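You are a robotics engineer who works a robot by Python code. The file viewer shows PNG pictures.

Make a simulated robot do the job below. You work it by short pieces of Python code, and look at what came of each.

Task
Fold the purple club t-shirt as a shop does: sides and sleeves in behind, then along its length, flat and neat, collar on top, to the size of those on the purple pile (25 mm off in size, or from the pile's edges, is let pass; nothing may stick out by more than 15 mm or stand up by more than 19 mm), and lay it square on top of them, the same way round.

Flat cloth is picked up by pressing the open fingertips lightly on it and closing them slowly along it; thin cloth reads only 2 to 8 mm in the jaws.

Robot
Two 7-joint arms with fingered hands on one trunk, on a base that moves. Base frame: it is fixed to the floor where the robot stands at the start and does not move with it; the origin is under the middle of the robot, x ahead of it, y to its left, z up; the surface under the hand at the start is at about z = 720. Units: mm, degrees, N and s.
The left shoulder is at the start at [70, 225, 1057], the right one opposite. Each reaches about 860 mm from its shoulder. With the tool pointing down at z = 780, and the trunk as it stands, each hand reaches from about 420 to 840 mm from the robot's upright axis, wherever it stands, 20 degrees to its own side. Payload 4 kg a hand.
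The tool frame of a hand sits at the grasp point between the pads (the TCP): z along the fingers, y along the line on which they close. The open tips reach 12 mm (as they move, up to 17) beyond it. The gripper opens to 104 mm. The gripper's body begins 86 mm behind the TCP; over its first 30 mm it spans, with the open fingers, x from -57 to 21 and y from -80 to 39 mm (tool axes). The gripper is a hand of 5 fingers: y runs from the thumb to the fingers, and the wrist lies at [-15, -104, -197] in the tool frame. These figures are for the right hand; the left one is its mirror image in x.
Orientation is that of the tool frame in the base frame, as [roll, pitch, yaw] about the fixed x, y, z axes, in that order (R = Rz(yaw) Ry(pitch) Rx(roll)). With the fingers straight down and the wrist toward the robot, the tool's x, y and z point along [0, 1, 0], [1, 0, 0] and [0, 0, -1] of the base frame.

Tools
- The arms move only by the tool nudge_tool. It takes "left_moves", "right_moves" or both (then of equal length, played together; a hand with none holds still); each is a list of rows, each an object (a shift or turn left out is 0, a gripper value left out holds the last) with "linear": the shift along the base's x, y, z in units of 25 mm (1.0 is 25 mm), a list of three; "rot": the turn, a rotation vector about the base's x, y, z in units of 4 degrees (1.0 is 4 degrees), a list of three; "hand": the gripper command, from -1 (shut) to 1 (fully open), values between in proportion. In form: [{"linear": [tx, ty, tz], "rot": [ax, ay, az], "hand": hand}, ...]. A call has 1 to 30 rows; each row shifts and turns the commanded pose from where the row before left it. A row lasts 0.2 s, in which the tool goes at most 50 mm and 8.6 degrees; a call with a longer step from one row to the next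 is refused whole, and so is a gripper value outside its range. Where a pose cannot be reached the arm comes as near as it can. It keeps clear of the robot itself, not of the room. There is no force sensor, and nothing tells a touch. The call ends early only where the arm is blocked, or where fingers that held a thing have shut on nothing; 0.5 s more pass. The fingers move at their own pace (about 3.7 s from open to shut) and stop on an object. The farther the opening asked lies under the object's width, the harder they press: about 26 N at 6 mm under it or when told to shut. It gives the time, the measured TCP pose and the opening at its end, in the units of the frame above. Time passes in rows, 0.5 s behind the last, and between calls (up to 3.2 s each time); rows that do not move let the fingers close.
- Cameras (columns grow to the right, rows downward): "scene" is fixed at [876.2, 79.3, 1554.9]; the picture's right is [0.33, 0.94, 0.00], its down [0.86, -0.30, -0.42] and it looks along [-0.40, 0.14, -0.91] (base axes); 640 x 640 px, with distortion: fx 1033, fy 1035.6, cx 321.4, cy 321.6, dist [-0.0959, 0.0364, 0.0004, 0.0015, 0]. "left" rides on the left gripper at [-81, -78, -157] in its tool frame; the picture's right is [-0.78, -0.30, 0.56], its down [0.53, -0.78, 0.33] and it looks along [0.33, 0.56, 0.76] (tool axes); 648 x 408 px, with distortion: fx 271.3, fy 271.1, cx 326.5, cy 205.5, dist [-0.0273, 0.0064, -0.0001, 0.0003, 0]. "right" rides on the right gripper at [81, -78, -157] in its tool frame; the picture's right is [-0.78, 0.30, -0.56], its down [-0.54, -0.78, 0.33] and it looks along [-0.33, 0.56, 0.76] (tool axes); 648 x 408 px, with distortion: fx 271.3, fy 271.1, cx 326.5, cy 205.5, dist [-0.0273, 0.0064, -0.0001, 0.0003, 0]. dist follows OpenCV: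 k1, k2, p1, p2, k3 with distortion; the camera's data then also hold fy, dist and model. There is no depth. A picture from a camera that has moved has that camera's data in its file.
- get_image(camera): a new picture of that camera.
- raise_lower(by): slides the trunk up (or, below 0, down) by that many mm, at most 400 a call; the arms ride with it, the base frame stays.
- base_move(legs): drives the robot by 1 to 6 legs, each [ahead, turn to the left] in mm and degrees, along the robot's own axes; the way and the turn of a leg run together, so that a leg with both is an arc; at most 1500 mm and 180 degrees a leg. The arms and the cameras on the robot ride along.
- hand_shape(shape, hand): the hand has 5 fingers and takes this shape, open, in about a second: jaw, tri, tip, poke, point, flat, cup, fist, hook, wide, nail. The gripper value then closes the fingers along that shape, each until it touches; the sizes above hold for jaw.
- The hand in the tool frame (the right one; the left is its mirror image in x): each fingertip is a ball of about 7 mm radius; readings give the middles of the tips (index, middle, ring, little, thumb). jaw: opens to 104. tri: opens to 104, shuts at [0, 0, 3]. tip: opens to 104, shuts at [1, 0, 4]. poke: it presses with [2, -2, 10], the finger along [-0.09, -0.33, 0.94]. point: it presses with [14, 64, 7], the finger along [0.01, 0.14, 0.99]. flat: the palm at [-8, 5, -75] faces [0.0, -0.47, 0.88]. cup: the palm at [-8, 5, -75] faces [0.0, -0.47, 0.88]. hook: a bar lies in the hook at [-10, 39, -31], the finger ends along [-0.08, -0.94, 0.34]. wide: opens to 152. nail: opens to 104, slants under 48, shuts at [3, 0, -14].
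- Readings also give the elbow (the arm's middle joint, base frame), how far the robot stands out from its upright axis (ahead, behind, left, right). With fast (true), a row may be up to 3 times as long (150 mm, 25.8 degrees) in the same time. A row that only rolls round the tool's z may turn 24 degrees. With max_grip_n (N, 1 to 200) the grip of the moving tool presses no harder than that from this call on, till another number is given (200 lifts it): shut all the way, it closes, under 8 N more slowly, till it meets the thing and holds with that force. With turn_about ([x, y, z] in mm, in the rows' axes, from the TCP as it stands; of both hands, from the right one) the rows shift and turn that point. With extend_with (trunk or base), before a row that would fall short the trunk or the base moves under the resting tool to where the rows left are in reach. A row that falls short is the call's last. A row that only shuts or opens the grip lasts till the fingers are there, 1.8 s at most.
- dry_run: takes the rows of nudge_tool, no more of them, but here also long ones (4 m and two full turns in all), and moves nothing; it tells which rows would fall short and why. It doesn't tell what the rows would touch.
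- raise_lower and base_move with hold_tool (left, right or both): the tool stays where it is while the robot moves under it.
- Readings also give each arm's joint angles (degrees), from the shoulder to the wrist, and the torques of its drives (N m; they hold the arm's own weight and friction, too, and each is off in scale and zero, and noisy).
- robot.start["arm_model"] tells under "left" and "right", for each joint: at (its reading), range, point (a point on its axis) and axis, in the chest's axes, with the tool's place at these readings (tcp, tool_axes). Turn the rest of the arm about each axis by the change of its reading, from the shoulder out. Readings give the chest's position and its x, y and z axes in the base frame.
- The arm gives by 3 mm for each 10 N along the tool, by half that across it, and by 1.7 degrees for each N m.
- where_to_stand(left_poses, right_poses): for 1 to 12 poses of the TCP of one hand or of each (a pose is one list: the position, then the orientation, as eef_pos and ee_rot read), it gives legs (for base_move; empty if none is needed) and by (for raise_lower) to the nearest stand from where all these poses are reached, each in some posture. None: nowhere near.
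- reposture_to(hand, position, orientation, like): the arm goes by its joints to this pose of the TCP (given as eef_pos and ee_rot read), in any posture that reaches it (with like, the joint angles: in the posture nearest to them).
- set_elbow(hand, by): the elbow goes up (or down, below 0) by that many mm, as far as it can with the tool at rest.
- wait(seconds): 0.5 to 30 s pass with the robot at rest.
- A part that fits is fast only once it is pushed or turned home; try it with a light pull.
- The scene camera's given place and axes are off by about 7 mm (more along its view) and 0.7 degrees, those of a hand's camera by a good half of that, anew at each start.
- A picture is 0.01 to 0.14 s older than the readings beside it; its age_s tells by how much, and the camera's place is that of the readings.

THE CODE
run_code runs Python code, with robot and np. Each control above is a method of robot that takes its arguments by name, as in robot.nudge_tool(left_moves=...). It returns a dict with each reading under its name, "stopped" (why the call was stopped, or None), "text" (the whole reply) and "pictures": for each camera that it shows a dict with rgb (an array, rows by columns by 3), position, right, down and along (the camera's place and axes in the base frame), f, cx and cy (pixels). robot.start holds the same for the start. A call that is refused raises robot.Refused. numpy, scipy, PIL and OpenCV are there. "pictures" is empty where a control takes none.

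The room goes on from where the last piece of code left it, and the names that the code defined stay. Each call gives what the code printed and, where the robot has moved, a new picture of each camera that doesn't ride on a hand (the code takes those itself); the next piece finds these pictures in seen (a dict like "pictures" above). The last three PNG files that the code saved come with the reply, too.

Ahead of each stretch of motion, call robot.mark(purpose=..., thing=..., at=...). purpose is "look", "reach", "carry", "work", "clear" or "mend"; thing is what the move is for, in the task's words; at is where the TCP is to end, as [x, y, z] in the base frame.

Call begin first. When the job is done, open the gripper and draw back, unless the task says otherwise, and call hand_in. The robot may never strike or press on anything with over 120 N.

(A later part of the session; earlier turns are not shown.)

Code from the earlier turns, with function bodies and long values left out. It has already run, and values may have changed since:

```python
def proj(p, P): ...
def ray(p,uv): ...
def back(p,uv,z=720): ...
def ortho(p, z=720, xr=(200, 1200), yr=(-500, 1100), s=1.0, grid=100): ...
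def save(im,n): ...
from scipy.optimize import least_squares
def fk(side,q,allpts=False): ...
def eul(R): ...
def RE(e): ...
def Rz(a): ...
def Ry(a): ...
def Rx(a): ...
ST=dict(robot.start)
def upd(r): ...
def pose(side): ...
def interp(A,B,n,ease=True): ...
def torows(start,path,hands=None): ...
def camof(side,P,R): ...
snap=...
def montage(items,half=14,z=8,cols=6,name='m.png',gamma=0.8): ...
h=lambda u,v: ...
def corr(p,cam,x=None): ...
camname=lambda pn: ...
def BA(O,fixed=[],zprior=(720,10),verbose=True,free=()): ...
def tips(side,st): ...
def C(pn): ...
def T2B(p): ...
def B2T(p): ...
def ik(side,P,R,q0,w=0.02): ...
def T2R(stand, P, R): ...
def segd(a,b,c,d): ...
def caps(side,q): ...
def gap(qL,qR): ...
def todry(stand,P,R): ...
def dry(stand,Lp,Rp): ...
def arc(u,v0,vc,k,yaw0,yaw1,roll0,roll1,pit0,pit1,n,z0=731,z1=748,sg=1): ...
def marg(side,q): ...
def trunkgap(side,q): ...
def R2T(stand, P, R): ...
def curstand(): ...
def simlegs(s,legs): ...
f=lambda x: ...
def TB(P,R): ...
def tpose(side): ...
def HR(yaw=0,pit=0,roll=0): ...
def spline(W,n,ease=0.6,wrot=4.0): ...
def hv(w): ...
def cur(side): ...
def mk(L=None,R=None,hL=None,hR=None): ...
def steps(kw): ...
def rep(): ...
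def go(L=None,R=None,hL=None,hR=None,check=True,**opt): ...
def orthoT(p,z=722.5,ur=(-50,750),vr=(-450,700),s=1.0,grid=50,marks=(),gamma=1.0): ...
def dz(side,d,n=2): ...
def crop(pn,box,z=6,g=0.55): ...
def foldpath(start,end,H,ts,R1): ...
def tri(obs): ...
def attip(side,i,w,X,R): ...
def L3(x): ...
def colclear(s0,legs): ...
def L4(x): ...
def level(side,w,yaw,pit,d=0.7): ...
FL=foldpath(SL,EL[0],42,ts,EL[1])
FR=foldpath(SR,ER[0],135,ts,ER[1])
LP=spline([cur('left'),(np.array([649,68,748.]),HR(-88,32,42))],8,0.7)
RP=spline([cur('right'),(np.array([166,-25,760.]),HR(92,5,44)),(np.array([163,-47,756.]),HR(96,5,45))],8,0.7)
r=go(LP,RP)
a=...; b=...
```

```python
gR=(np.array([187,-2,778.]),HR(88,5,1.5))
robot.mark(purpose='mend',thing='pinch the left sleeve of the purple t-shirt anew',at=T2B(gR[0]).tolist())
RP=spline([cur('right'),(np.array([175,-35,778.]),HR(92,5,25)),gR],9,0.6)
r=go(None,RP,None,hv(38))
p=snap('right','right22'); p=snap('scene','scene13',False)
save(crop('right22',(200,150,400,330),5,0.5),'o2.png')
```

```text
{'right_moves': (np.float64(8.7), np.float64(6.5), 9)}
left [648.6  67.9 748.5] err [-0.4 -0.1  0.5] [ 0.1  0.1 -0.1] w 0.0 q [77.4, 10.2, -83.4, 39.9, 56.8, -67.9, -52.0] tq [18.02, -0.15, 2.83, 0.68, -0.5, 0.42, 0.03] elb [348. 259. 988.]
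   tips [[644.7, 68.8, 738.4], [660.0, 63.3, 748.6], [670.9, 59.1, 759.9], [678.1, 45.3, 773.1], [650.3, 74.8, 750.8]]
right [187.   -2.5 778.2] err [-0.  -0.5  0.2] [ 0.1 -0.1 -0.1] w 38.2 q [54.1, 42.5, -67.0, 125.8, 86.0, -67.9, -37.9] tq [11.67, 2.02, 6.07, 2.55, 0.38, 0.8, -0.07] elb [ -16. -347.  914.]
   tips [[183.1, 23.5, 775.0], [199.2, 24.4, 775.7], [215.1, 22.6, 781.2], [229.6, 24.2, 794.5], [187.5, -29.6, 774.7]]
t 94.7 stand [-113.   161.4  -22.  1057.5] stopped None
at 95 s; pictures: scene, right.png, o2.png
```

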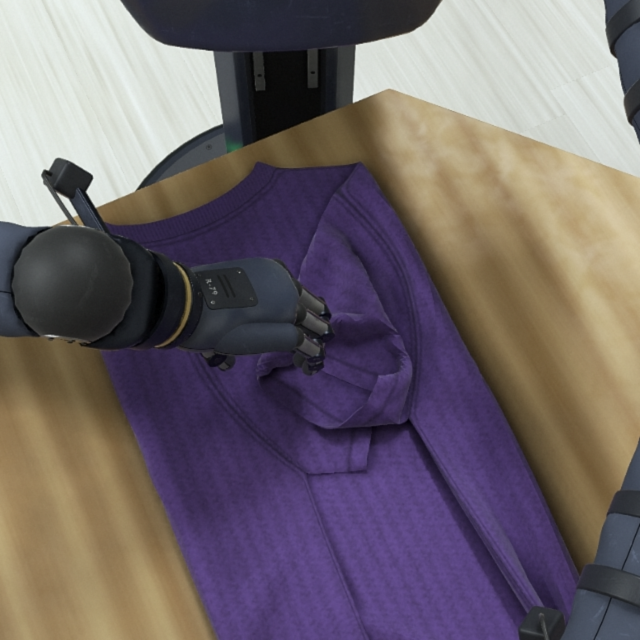

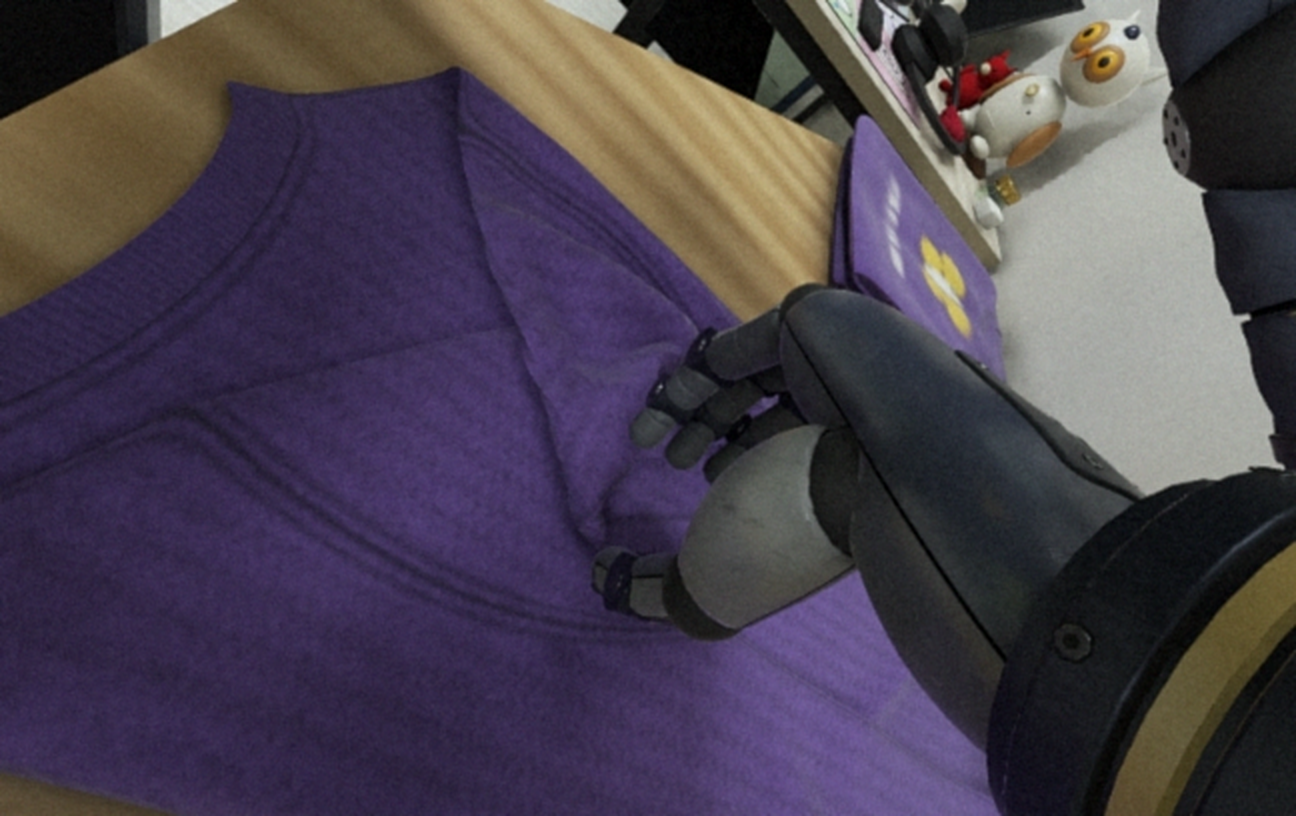

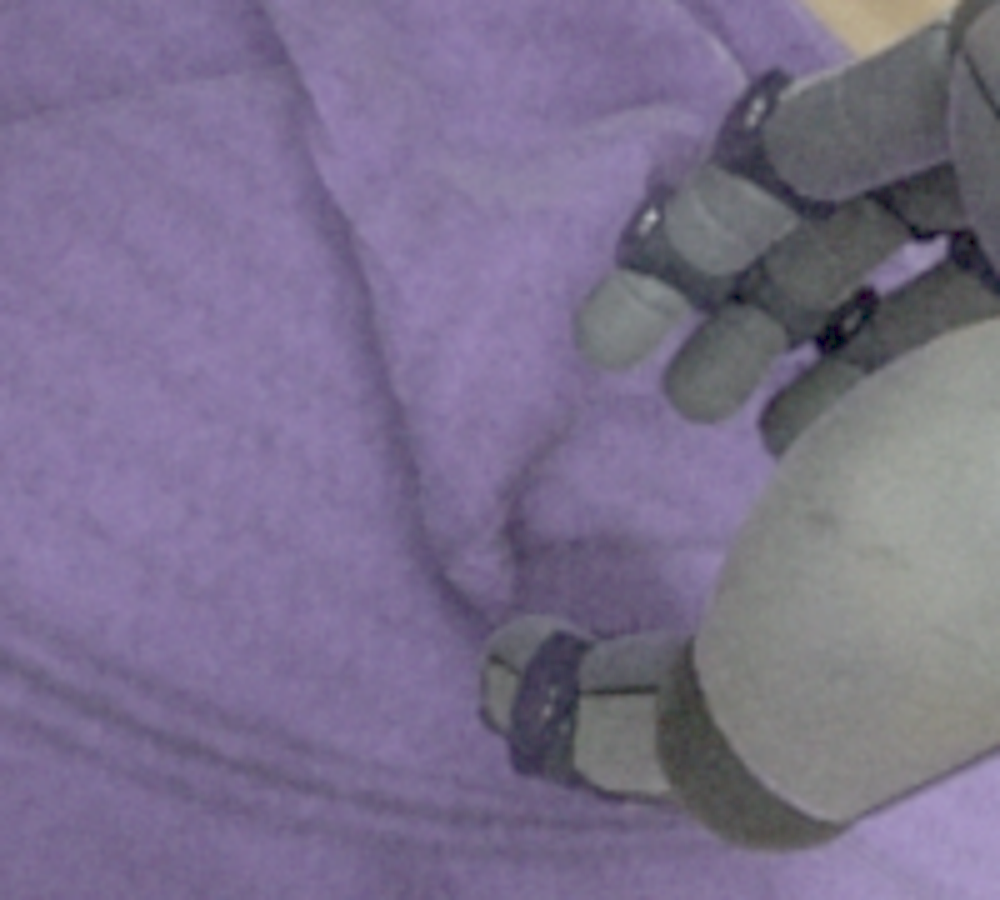

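```python
tp=tri([('scene13',(258,367.5)),('right22',(290,265))]); print('tip',tp)
print('seam',tri([('scene13',(172,263)),('right22',h(183,409))]),'creaseL',tri([('scene13',(360,163)),('right22',h(458,67))]))
gR=(np.array([186,7,739.8]),HR(88,5,1.5))
RP=spline([cur('right'),(gR[0]+[0,0,15],gR[1]),gR],6,0.9)
r=go(None,RP)
p=snap('right','right23',False)
save(crop('right23',(220,170,400,330),5,0.5),'o2.png')
```

```text
tip (array([188.1,  -5.2, 734.2]), [1.9, 1.9])
seam (array([ 52.7, -27.6, 711.3]), [0.2, 0.2]) creaseL (array([ 43.5, 166.1, 733.1]), [1.6, 1.6])
{'right_moves': (np.float64(9.6), np.float64(0.0), 6)}
left [648.5  67.8 748.2] err [-0.5 -0.2  0.2] [ 0.1  0.1 -0.1] w 0.0 q [77.4, 10.2, -83.4, 40.0, 56.8, -68.0, -51.9] tq [17.76, -0.8, 2.8, 0.73, -0.51, 0.4, 0.07] elb [348. 259. 988.]
   tips [[644.5, 68.7, 738.1], [659.8, 63.2, 748.3], [670.8, 59.1, 759.6], [678.0, 45.2, 772.8], [650.2, 74.8, 750.5]]
right [186.    6.4 740. ] err [-0.  -0.6  0.2] [ 0.2 -0.1  0. ] w 38.3 q [51.1, 41.7, -71.1, 123.7, 81.5, -64.0, -39.8] tq [11.69, 1.74, 5.7, 2.48, 0.18, 0.72, -0.02] elb [ -20. -340.  899.]
   tips [[182.0, 32.5, 736.8], [198.1, 33.4, 737.6], [214.1, 31.6, 743.0], [228.5, 33.3, 756.3], [186.5, -20.6, 736.4]]
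t 96.4 stand [-113.   161.4  -22.  1057. ] stopped None
at 96 s; pictures: scene, o2.png
```

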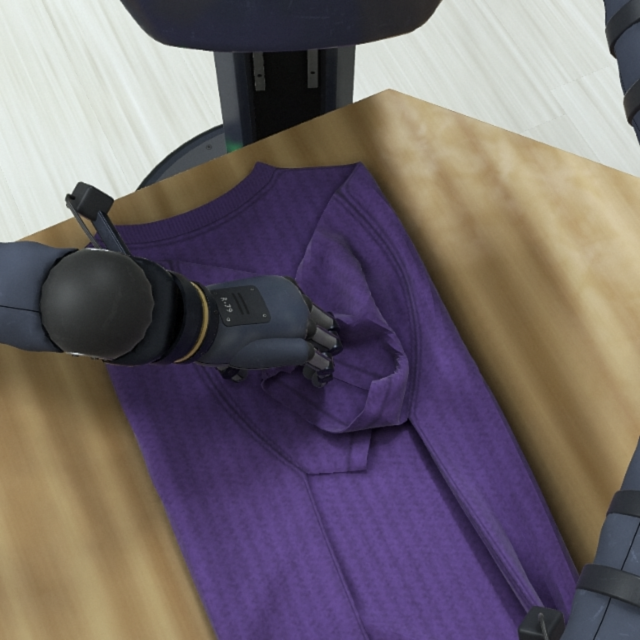

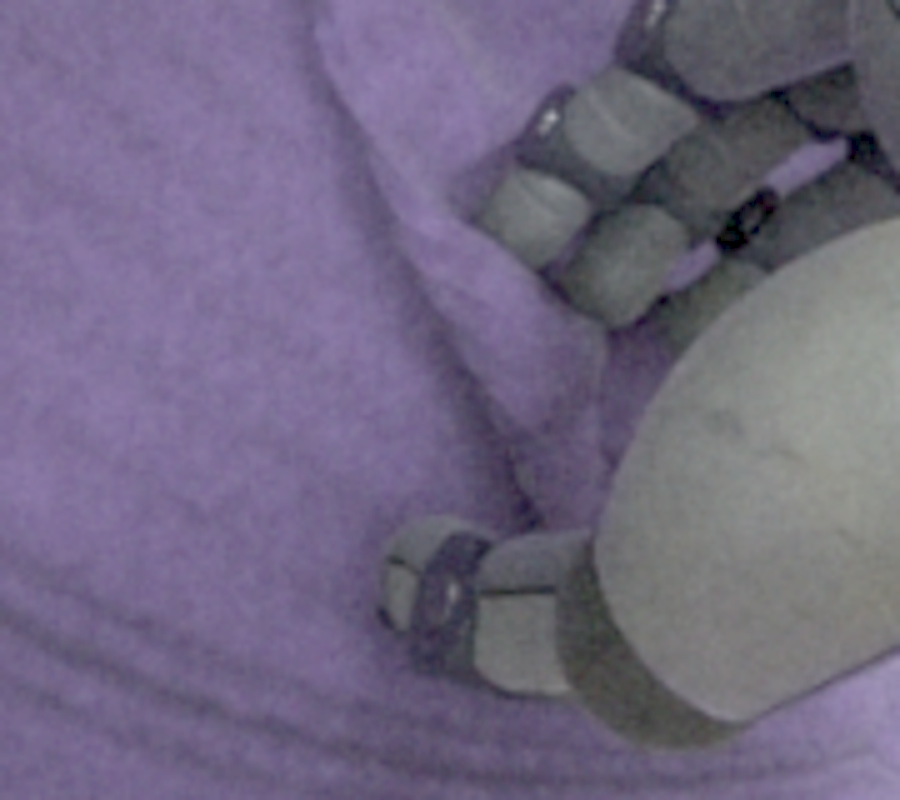

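```python
print(B2T(back(C('right23'),[(328,274),(220+400/5,170+240/5),(220+470/5,170+380/5),(220+600/5,170+350/5)],737)).round())
P0,Ra=cur('right')
RP=spline([(P0,Ra),(P0+[7,6,-1.5],Ra)],2,0); RP+=spline([RP[-1],(P0+[8,18,-1.2],Ra)],5,0); RP+=[RP[-1]]*4
r=go(None,RP,None,-1)
print(ST['right_fingertips'])
p=snap('right','right24',False)
save(crop('right24',(220,170,400,330),5,0.5),'o2.png')
```

```text
[[197.  -7. 737.]
 [162.  19. 737.]
 [180.   6. 737.]
 [200.  22. 737.]]
{'right_moves': (np.float64(4.7), np.float64(0.0), 11)}
left [648.6  67.8 748.2] err [-0.4 -0.2  0.2] [ 0.1  0.1 -0.1] w 0.0 q [77.4, 10.2, -83.4, 40.0, 56.8, -67.9, -51.9] tq [18.14, -0.47, 2.87, 0.7, -0.53, 0.36, 0.09] elb [348. 259. 988.]
   tips [[644.6, 68.7, 738.1], [659.9, 63.2, 748.3], [670.9, 59.0, 759.6], [678.1, 45.2, 772.8], [650.3, 74.7, 750.5]]
right [194.2  24.9 739.5] err [ 0.2 -0.1  0.9] [ 0.2 -0.1 -0.1] w 0.0 q [51.6, 37.9, -71.9, 122.3, 79.4, -64.4, -37.3] tq [11.75, 1.82, 5.2, 3.19, 0.23, 0.43, -0.04] elb [  -2. -328.  893.]
   tips [[187.3, 28.5, 735.1], [203.5, 27.6, 736.7], [221.1, 23.3, 742.5], [235.9, 24.9, 755.1], [195.3, 17.6, 736.0]]
t 99.0 stand [-113.   161.4  -22.  1057. ] stopped None
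[[7.4, 3.2, 3.9], [-8.9, 3.0, 3.7], [-27.1, -0.5, -0.7], [-42.9, 2.0, -11.8], [-1.1, -7.4, 3.4]]
at 99 s; pictures: scene, o2.png
```

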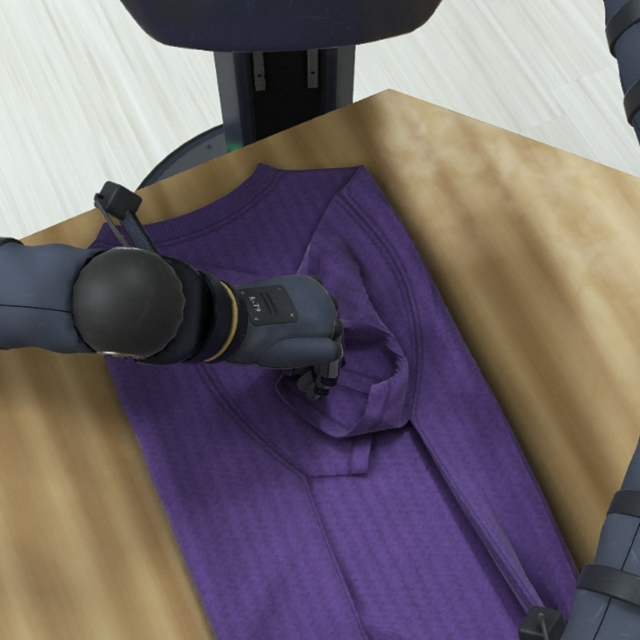

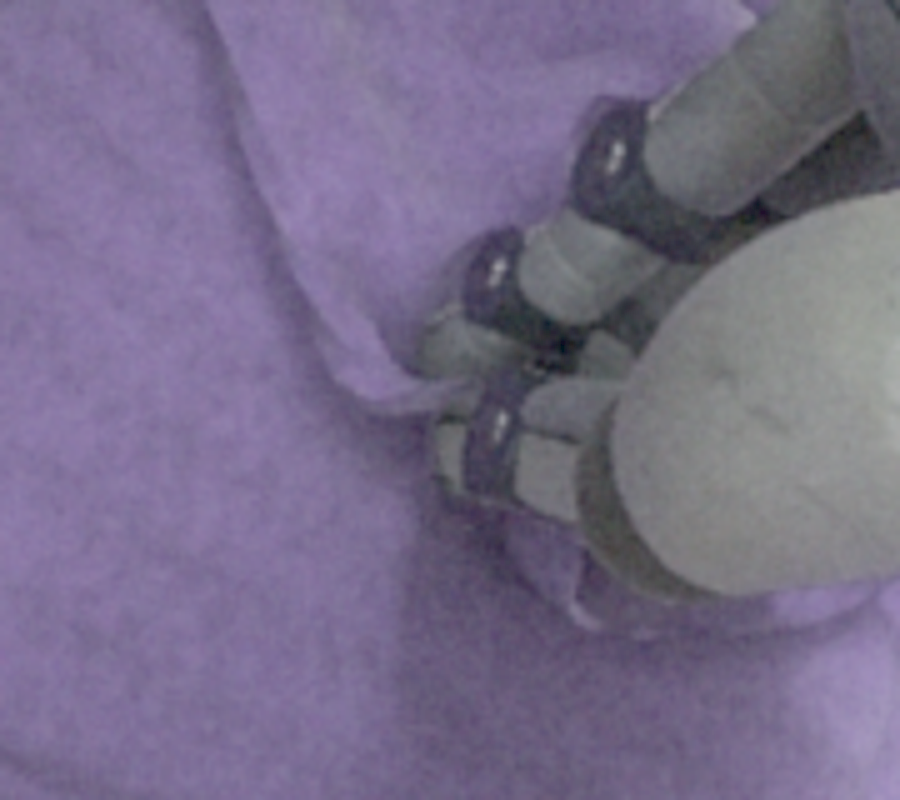

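```python
P0,Ra=cur('right')
RP=spline([(P0,Ra),(P0+[-8,-8,24],HR(90,5,12)),(np.array([165,-30,763.]),HR(96,5,30))],10,0.7)
robot.mark(purpose='mend',thing='draw the left sleeve of the purple t-shirt flat',at=T2B(RP[-1][0]).tolist())
r=go(None,RP)
print(ST['right_fingertips'])
p=snap('right','right25'); p=snap('scene','scene14',False)
save(orthoT(C('scene14'),z=728,ur=(-50,450),vr=(-200,250),s=1.8,gamma=0.6),'o1.png')
```

```text
{'right_moves': (np.float64(10.8), np.float64(4.0), 10)}
left [648.4  67.6 748.2] err [-0.6 -0.4  0.2] [ 0.1  0.1 -0.1] w 0.0 q [77.4, 10.2, -83.3, 40.0, 56.8, -68.0, -51.9] tq [18.18, -0.32, 2.76, 0.65, -0.55, 0.36, 0.09] elb [348. 259. 988.]
   tips [[644.5, 68.5, 738.1], [659.8, 63.0, 748.3], [670.8, 58.9, 759.6], [677.9, 45.0, 772.8], [650.1, 74.6, 750.5]]
right [165.  -30.5 763.6] err [ 0.  -0.5  0.6] [ 0.2 -0.1  0.1] w 0.0 q [35.2, 52.6, -55.3, 114.3, 121.0, -63.3, -84.4] tq [10.37, 4.41, 5.3, 3.49, 0.97, 0.06, 0.04] elb [-105. -356.  889.]
   tips [[157.7, -26.2, 760.9], [173.8, -25.7, 763.0], [191.8, -30.0, 767.4], [206.3, -32.7, 780.3], [166.5, -35.1, 756.5]]
t 101.3 stand [-113.   161.4  -22.  1057. ] stopped None
[[7.4, 3.2, 3.9], [-8.9, 3.0, 3.7], [-27.1, -0.5, -0.7], [-42.9, 2.0, -11.8], [-0.3, -7.6, 4.0]]
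at 102 s; pictures: scene, right.png, o1.png
```

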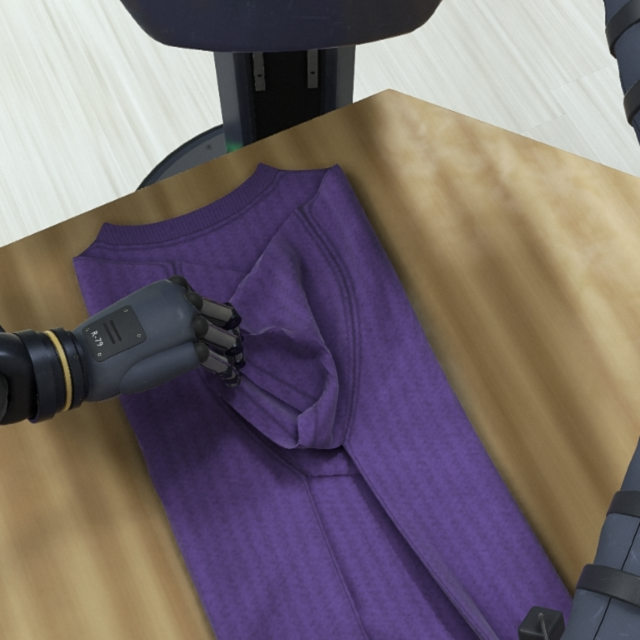

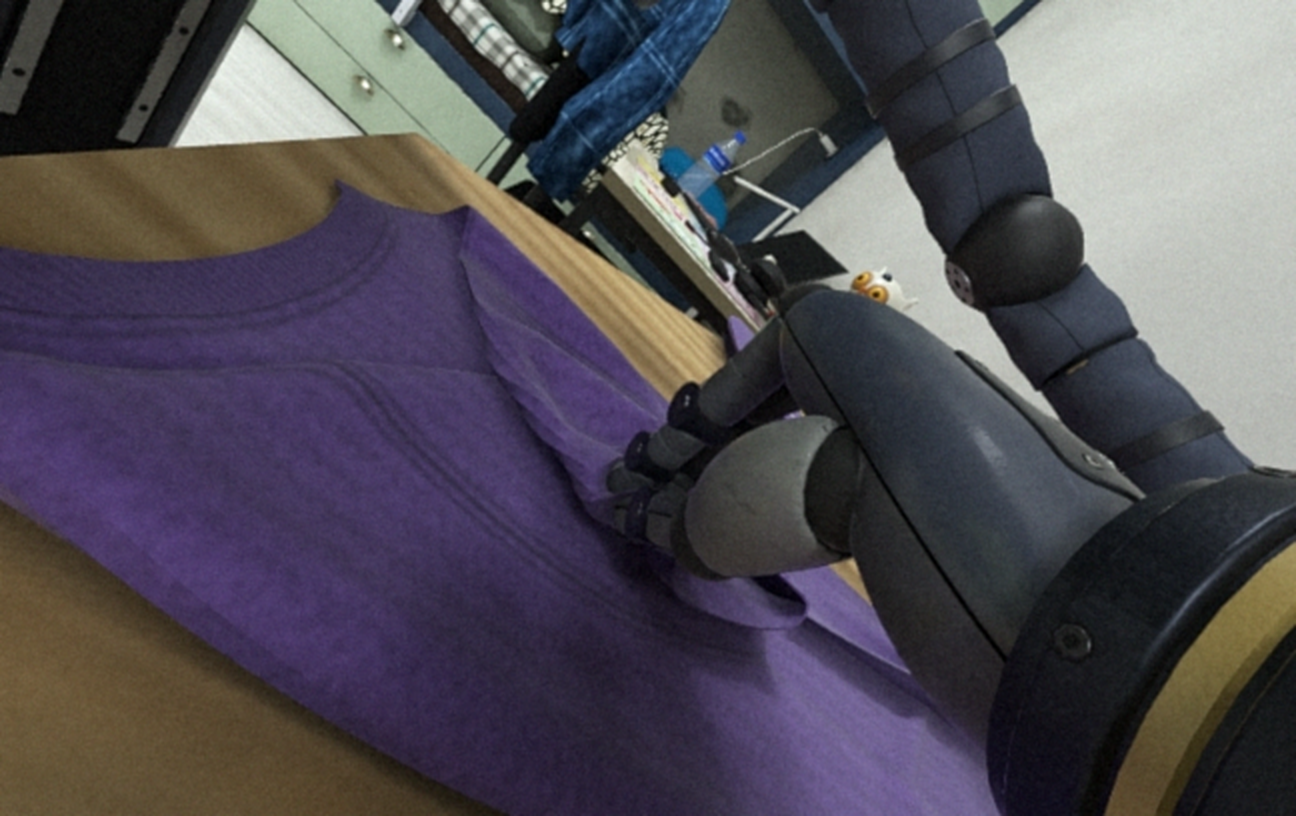

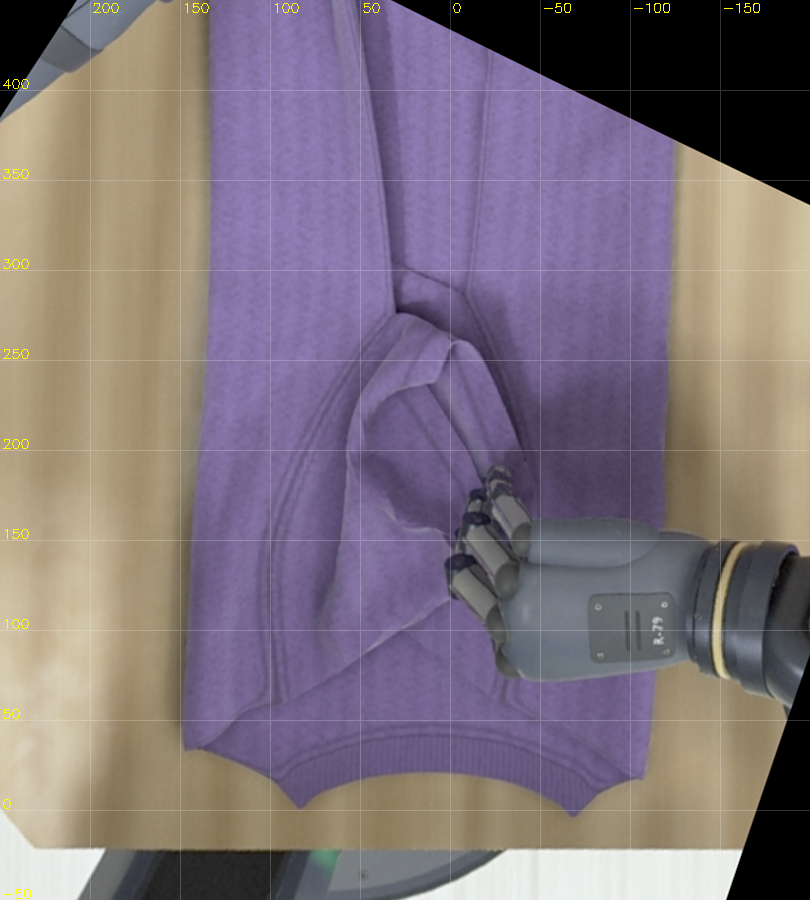

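```python
RP=spline([cur('right'),(np.array([168,40,835.]),HR(92,5,25)),(np.array([172,125,872.]),HR(88,5,12)),(np.array([172,178,865.]),HR(86,5,5))],14,0.6)
LP=spline([cur('left'),(np.array([649,95,768.]),HR(-89,27,34)),(np.array([649,125,780.]),HR(-90,22,24)),(np.array([649,146,779.]),HR(-90,20,18))],14,0.6)
robot.mark(purpose='mend',thing='lay the left side of the purple t-shirt over anew',at=T2B(RP[-1][0]).tolist())
r=go(LP,RP)
print(ST['right_fingertips'])
p=snap('right','right26'); p=snap('left','left27'); p=snap('scene','scene15',False)
```

```text
{'left_moves': (np.float64(7.8), np.float64(2.5), 14), 'right_moves': (np.float64(24.7), np.float64(3.4), 14)}
left [648.1 145.7 779.2] err [-0.9 -0.3  0.2] [ 0.1 -0.2 -0.3] w 0.0 q [74.4, 32.1, -69.7, 56.4, 76.0, -66.5, -56.7] tq [16.33, 1.08, 4.57, 1.31, 0.05, 0.58, 0.04] elb [357. 386. 987.]
   tips [[642.5, 142.4, 770.6], [659.8, 141.9, 778.7], [673.0, 142.9, 788.3], [683.8, 135.7, 804.0], [649.4, 153.0, 778.3]]
right [172.3 177.7 865.3] err [ 0.3 -0.3  0.3] [ 0.4  0.1 -0.1] w 0.0 q [70.3, 12.7, -75.4, 127.1, 74.6, -66.6, 1.0] tq [12.65, -1.24, 6.41, 1.29, -0.23, 0.91, 0.0] elb [ 133. -239.  953.]
   tips [[165.5, 181.8, 861.2], [181.6, 180.3, 862.6], [199.1, 175.0, 868.1], [214.0, 175.2, 880.6], [172.4, 170.5, 860.6]]
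t 104.9 stand [-113.   161.4  -22.  1057.8] stopped None
[[7.4, 3.2, 3.9], [-8.9, 3.0, 3.7], [-27.1, -0.5, -0.7], [-42.9, 2.0, -11.8], [-0.3, -7.6, 4.0]]
at 105 s; pictures: scene, right.png, left.png
```

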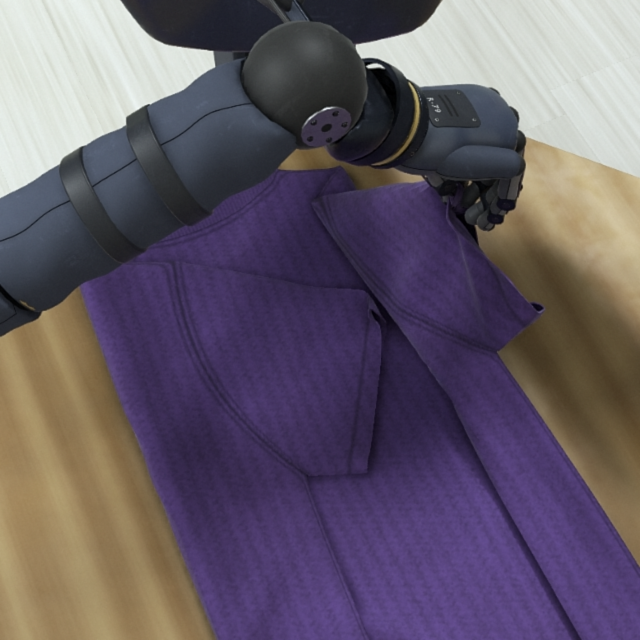

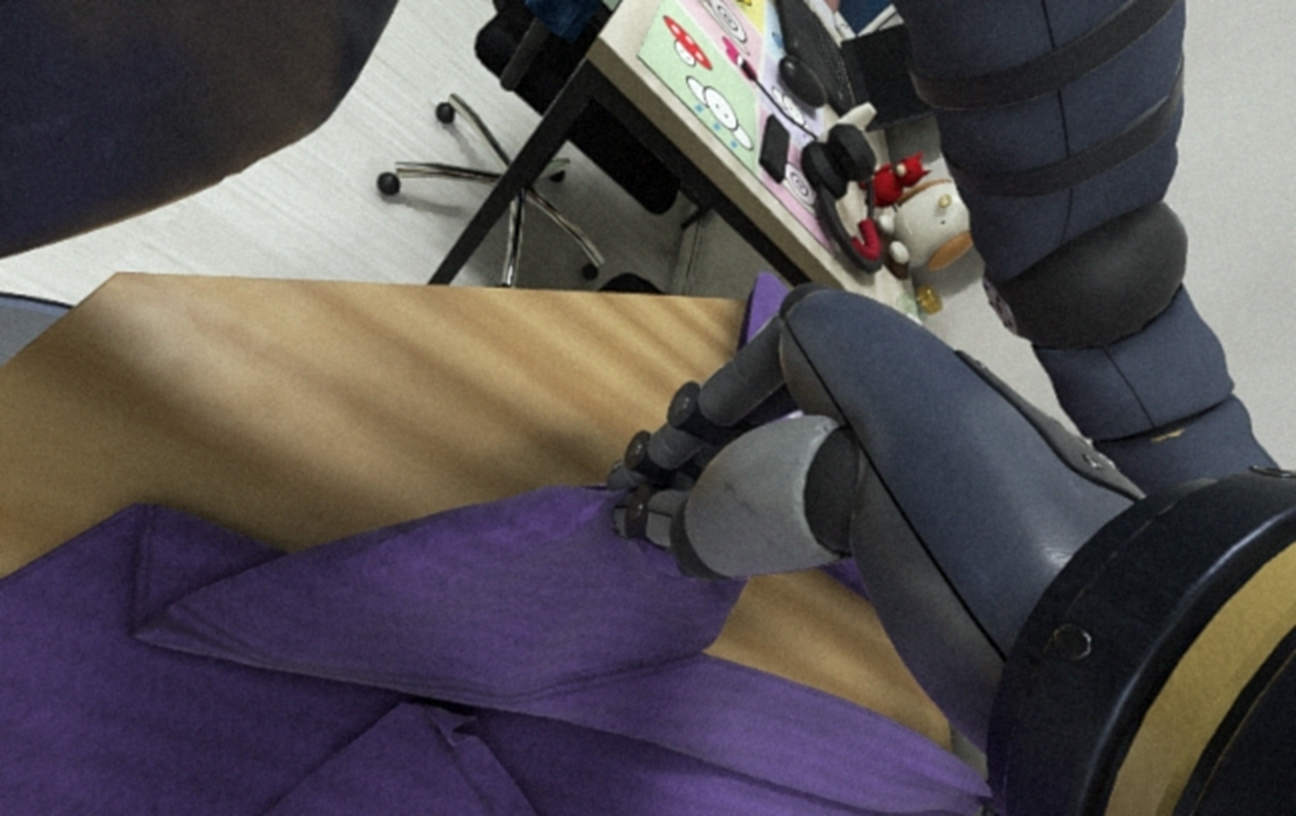

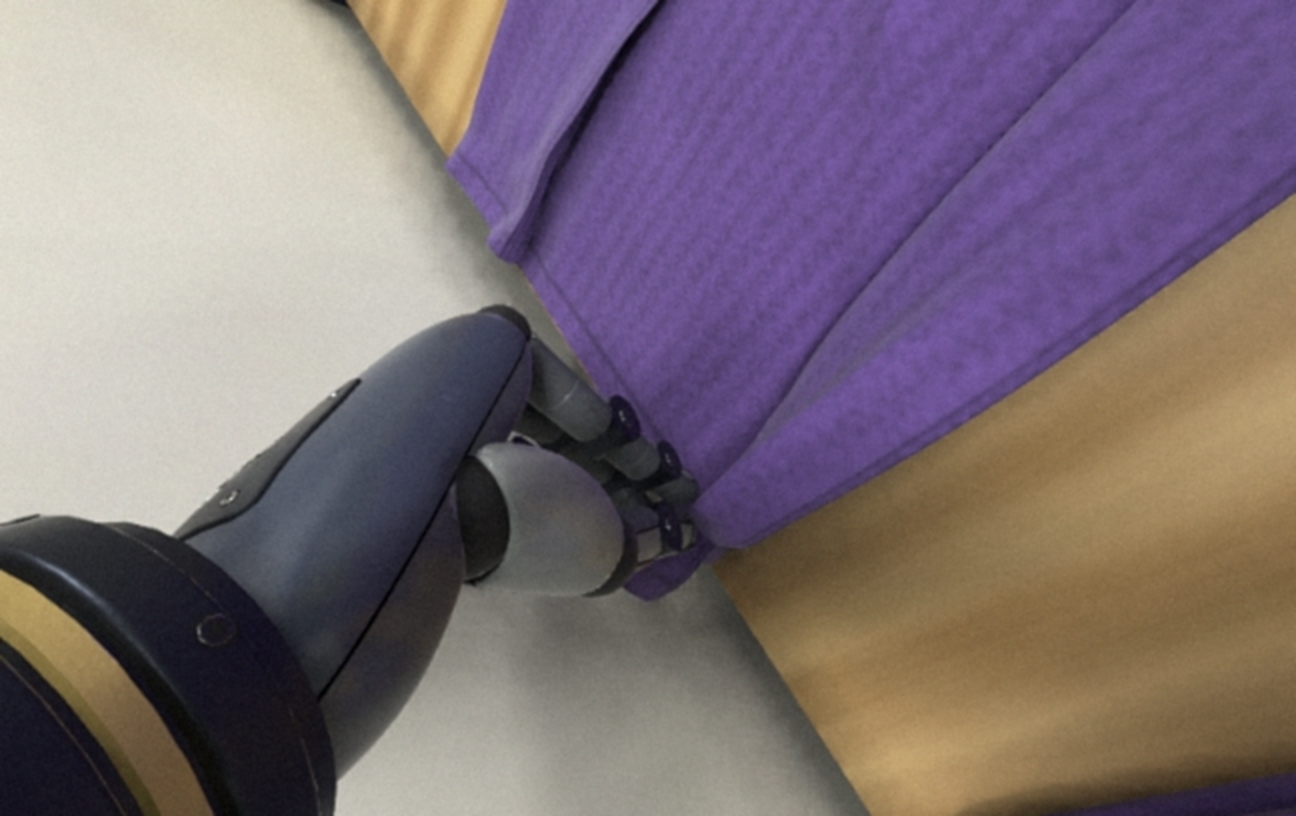

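```python
RP=spline([cur('right'),(np.array([172,225,882.]),HR(86,5,0)),(np.array([172,272,858.]),HR(86,7,0))],8,0.6)
LP=spline([cur('left'),(np.array([649,162,780.]),HR(-90,19,12)),(np.array([649,182,768.]),HR(-90,18,6))],8,0.6)
r=go(LP,RP)
print(ST['right_fingertips'])
p=snap('right','right27'); p=snap('left','left28'); p=snap('scene','scene16',False)
```

```text
{'left_moves': (np.float64(7.0), np.float64(2.0), 8), 'right_moves': (np.float64(15.7), np.float64(1.6), 8)}
left [648.5 181.6 767.8] err [-0.5 -0.4 -0.2] [ 0.2  0.2 -0.3] w 0.0 q [67.9, 39.7, -62.1, 58.4, 86.9, -62.0, -65.1] tq [15.82, 2.41, 4.43, 2.24, 0.17, 0.63, 0.11] elb [342. 433. 966.]
   tips [[642.5, 176.6, 760.3], [660.2, 177.8, 767.6], [673.7, 180.8, 776.2], [685.2, 177.0, 792.6], [649.7, 188.6, 765.3]]
right [172.2 271.9 858.2] err [ 0.2 -0.1  0.2] [0.  0.1 0.1] w 0.0 q [86.0, -6.5, -88.1, 115.7, 71.2, -59.1, 15.5] tq [12.47, -0.75, 7.48, -0.13, -0.26, 0.76, -0.04] elb [ 190. -142. 1035.]
   tips [[165.5, 275.6, 853.5], [181.6, 274.3, 855.6], [198.9, 269.5, 862.1], [213.4, 270.9, 875.1], [172.4, 264.3, 854.2]]
t 107.5 stand [-113.   161.4  -22.  1056.9] stopped None
[[7.4, 3.2, 3.9], [-8.9, 3.0, 3.7], [-27.1, -0.5, -0.7], [-42.9, 2.0, -11.8], [-0.3, -7.6, 4.0]]
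at 108 s; pictures: scene, right.png, left.png
```

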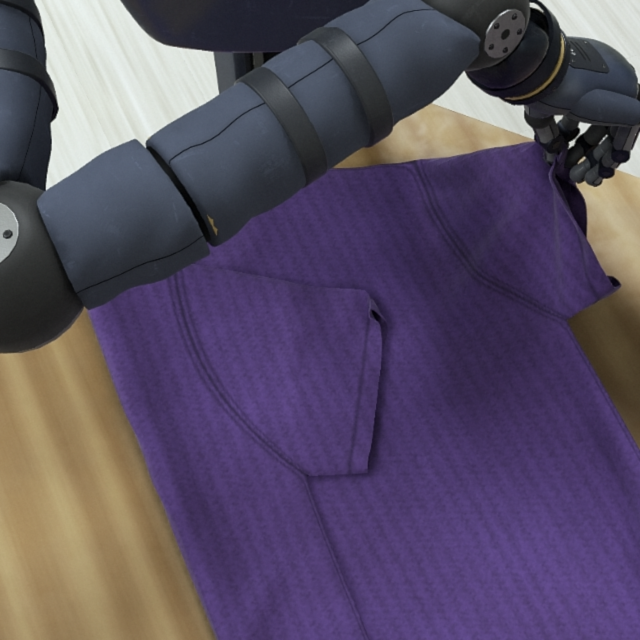

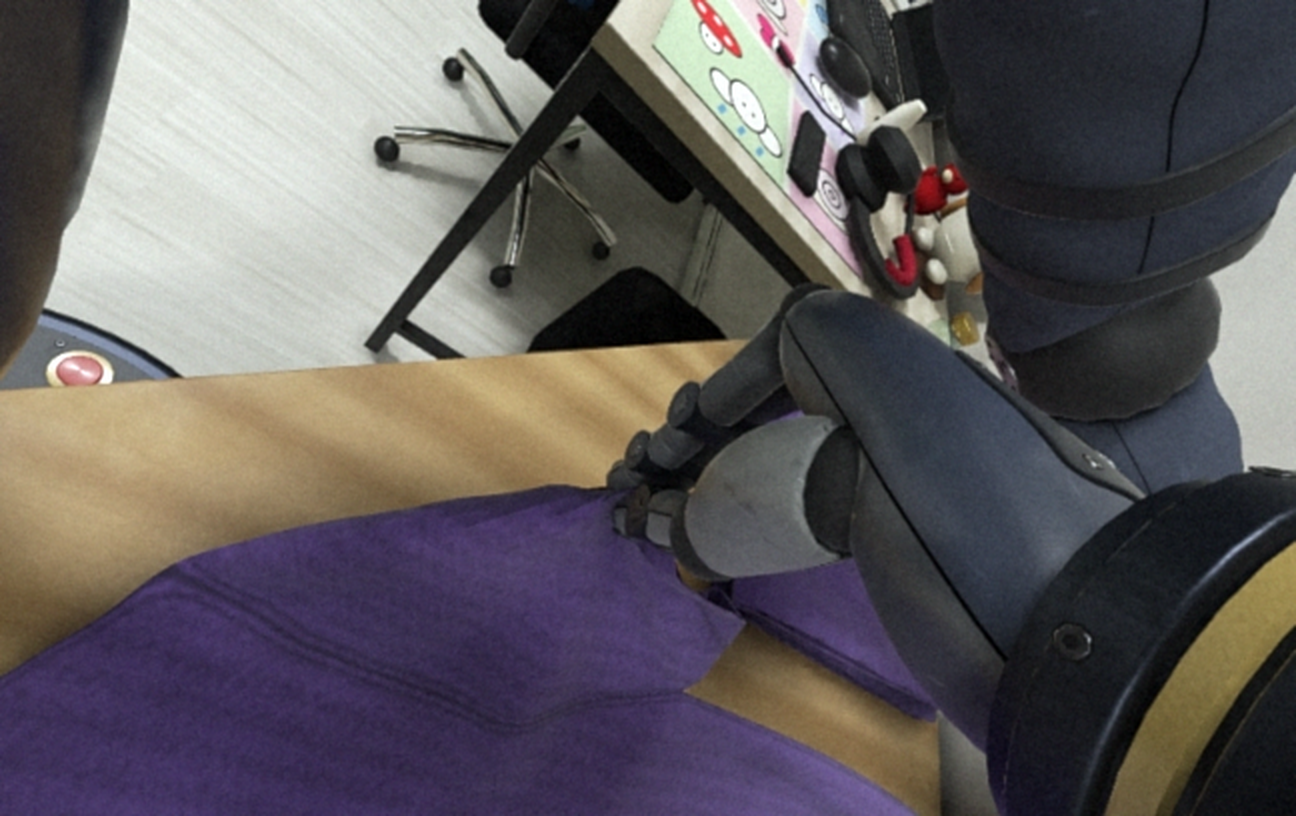

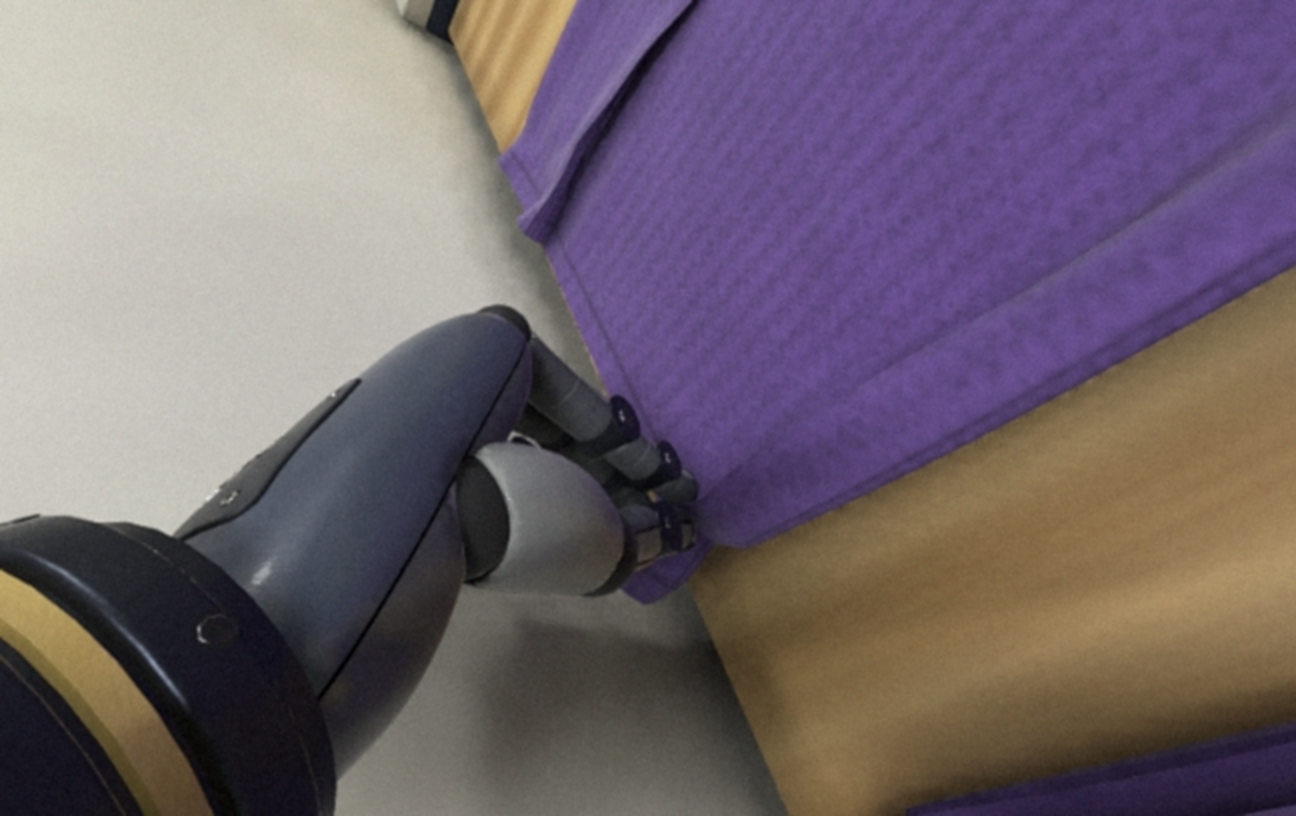

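```python
A=tri([('scene16',(568,320)),('right27',h(685,692))]); S=tri([('scene16',(414,160.5)),('right27',h(178,563))]); Lc=tri([('scene16',(612,278)),('right27',h(744,622))])
pin=B2T(tips('right',ST))[[0,1,4,4]].mean(0)
print(A,S,Lc,pin)
dA,dS,dL=[np.linalg.norm(pin-x[0]) for x in(A,S,Lc)]; print(dA,dS,dL)
s=least_squares(lambda x:[np.hypot(x[0]-274.5,x[1]-250)-dA,np.hypot(x[0]-294,x[1]-296)-dL,0.3*(np.hypot(x[0]-47,x[1]-211)-dS)],[190,350]); print(s.x,s.fun)
save(crop('scene16',(390,100,640,360),4,0.55),'o1.png')
```

```text
(array([278.9, 229.9, 783.7]), [1.3, 1.3]) (array([ 62.3, 212.8, 728.8]), [0.2, 0.2]) (array([274.2, 263.7, 819.8]), [1.8, 1.8]) [173.00279893 269.59230056 854.37197313]
133.35750336570905 176.77328851227963 107.10188623840135
[194.50933599 349.59355112] [-5.61799595  5.90546285  7.6890633 ]
at 108 s; pictures: o1.png
```

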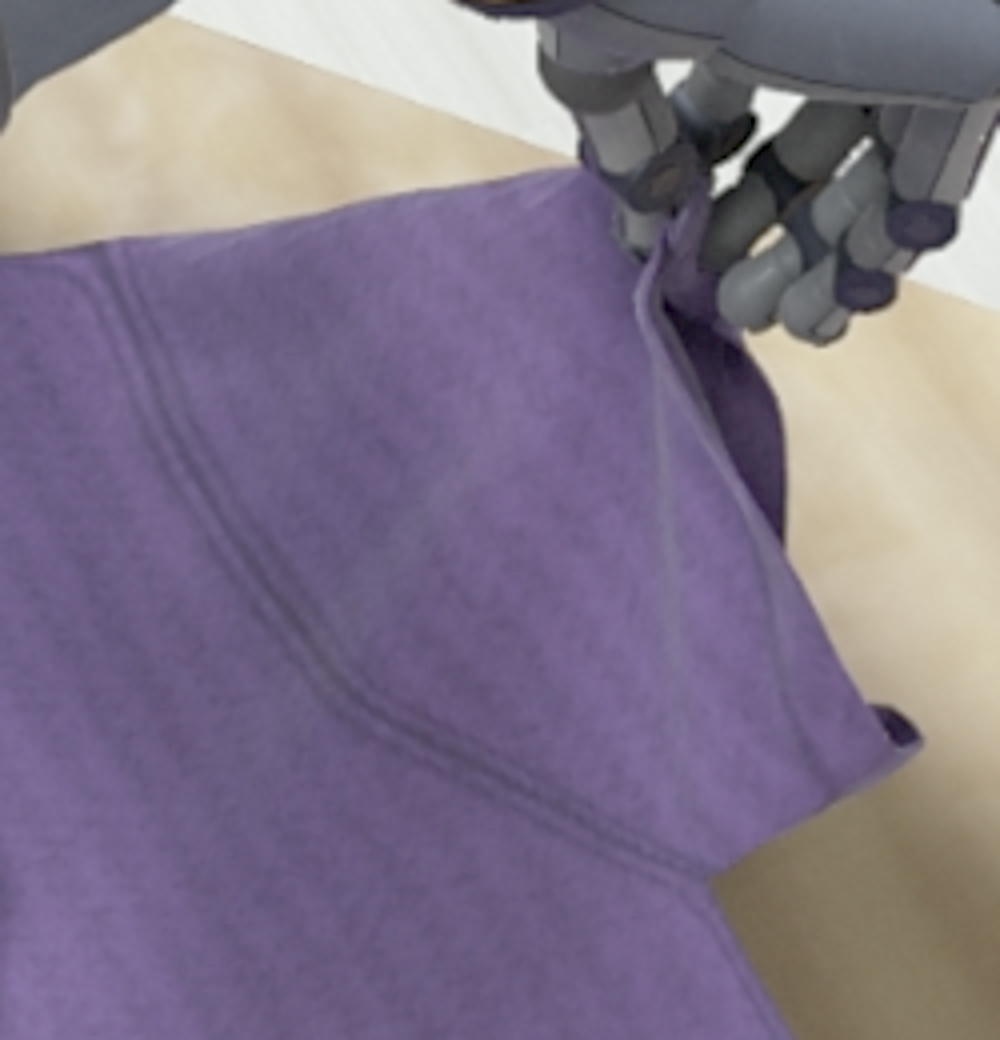

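```python
RP=spline([cur('right'),(np.array([178,215,886.]),HR(86,5,6)),(np.array([181,150,893.]),HR(88,5,14)),(np.array([183,80,868.]),HR(90,5,25)),(np.array([184,25,812.]),HR(92,5,35)),(np.array([184,2,760.]),HR(94,5,40))],22,0.5)
LP=spline([cur('left'),(np.array([649,160,781.]),HR(-90,20,12)),(np.array([649,135,785.]),HR(-90,22,20)),(np.array([649,108,778.]),HR(-89,25,29)),(np.array([649,87,763.]),HR(-89,28,37)),(np.array([649,78,749.]),HR(-88,30,42))],22,0.5)
robot.mark(purpose='work',thing='fold the left side and sleeve of the purple t-shirt in',at=T2B(RP[-1][0]).tolist())
r=go(LP,RP)
p=snap('right','right28',False); p=snap('left','left29'); p=snap('scene','scene17',False)
a=orthoT(C('scene17'),z=728,ur=(-50,450),vr=(-200,250),s=1.6,gamma=0.65)
b=orthoT(C('left29'),z=728,ur=(220,720),vr=(-200,250),s=1.6,gamma=0.7)
save(np.hstack([a,b]),'o1.png'); save(crop('scene17',(190,170,460,470),4,0.55),'o2.png')
```

```text
{'left_moves': (np.float64(6.8), np.float64(2.2), 22), 'right_moves': (np.float64(20.5), np.float64(2.9), 22)}
left [648.3  77.6 748.9] err [-0.7 -0.4 -0.1] [ 0.  -0.1  0. ] w 0.0 q [77.8, 11.0, -83.5, 39.9, 58.4, -69.0, -51.9] tq [18.02, -0.17, 2.79, 0.74, -0.48, 0.36, 0.1] elb [350. 264. 990.]
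   tips [[644.2, 78.4, 738.9], [660.6, 73.3, 747.6], [671.2, 69.4, 759.8], [678.9, 55.8, 772.8], [649.9, 84.6, 751.2]]
right [184.1   1.2 760.9] err [ 0.1 -0.8  0.9] [ 0.2 -0.   0.2] w 0.0 q [37.9, 48.8, -62.9, 108.3, 132.4, -58.0, -93.4] tq [10.46, 3.61, 5.04, 3.58, 0.81, 0.13, 0.05] elb [ -85. -347.  881.]
   tips [[176.9, 6.2, 759.2], [193.1, 5.9, 761.0], [211.0, 0.4, 764.1], [225.6, -4.8, 775.9], [185.3, -2.0, 753.0]]
t 112.6 stand [-113.   161.4  -22.  1056.9] stopped None
at 113 s; pictures: scene, left.png, o1.png, o2.png
```

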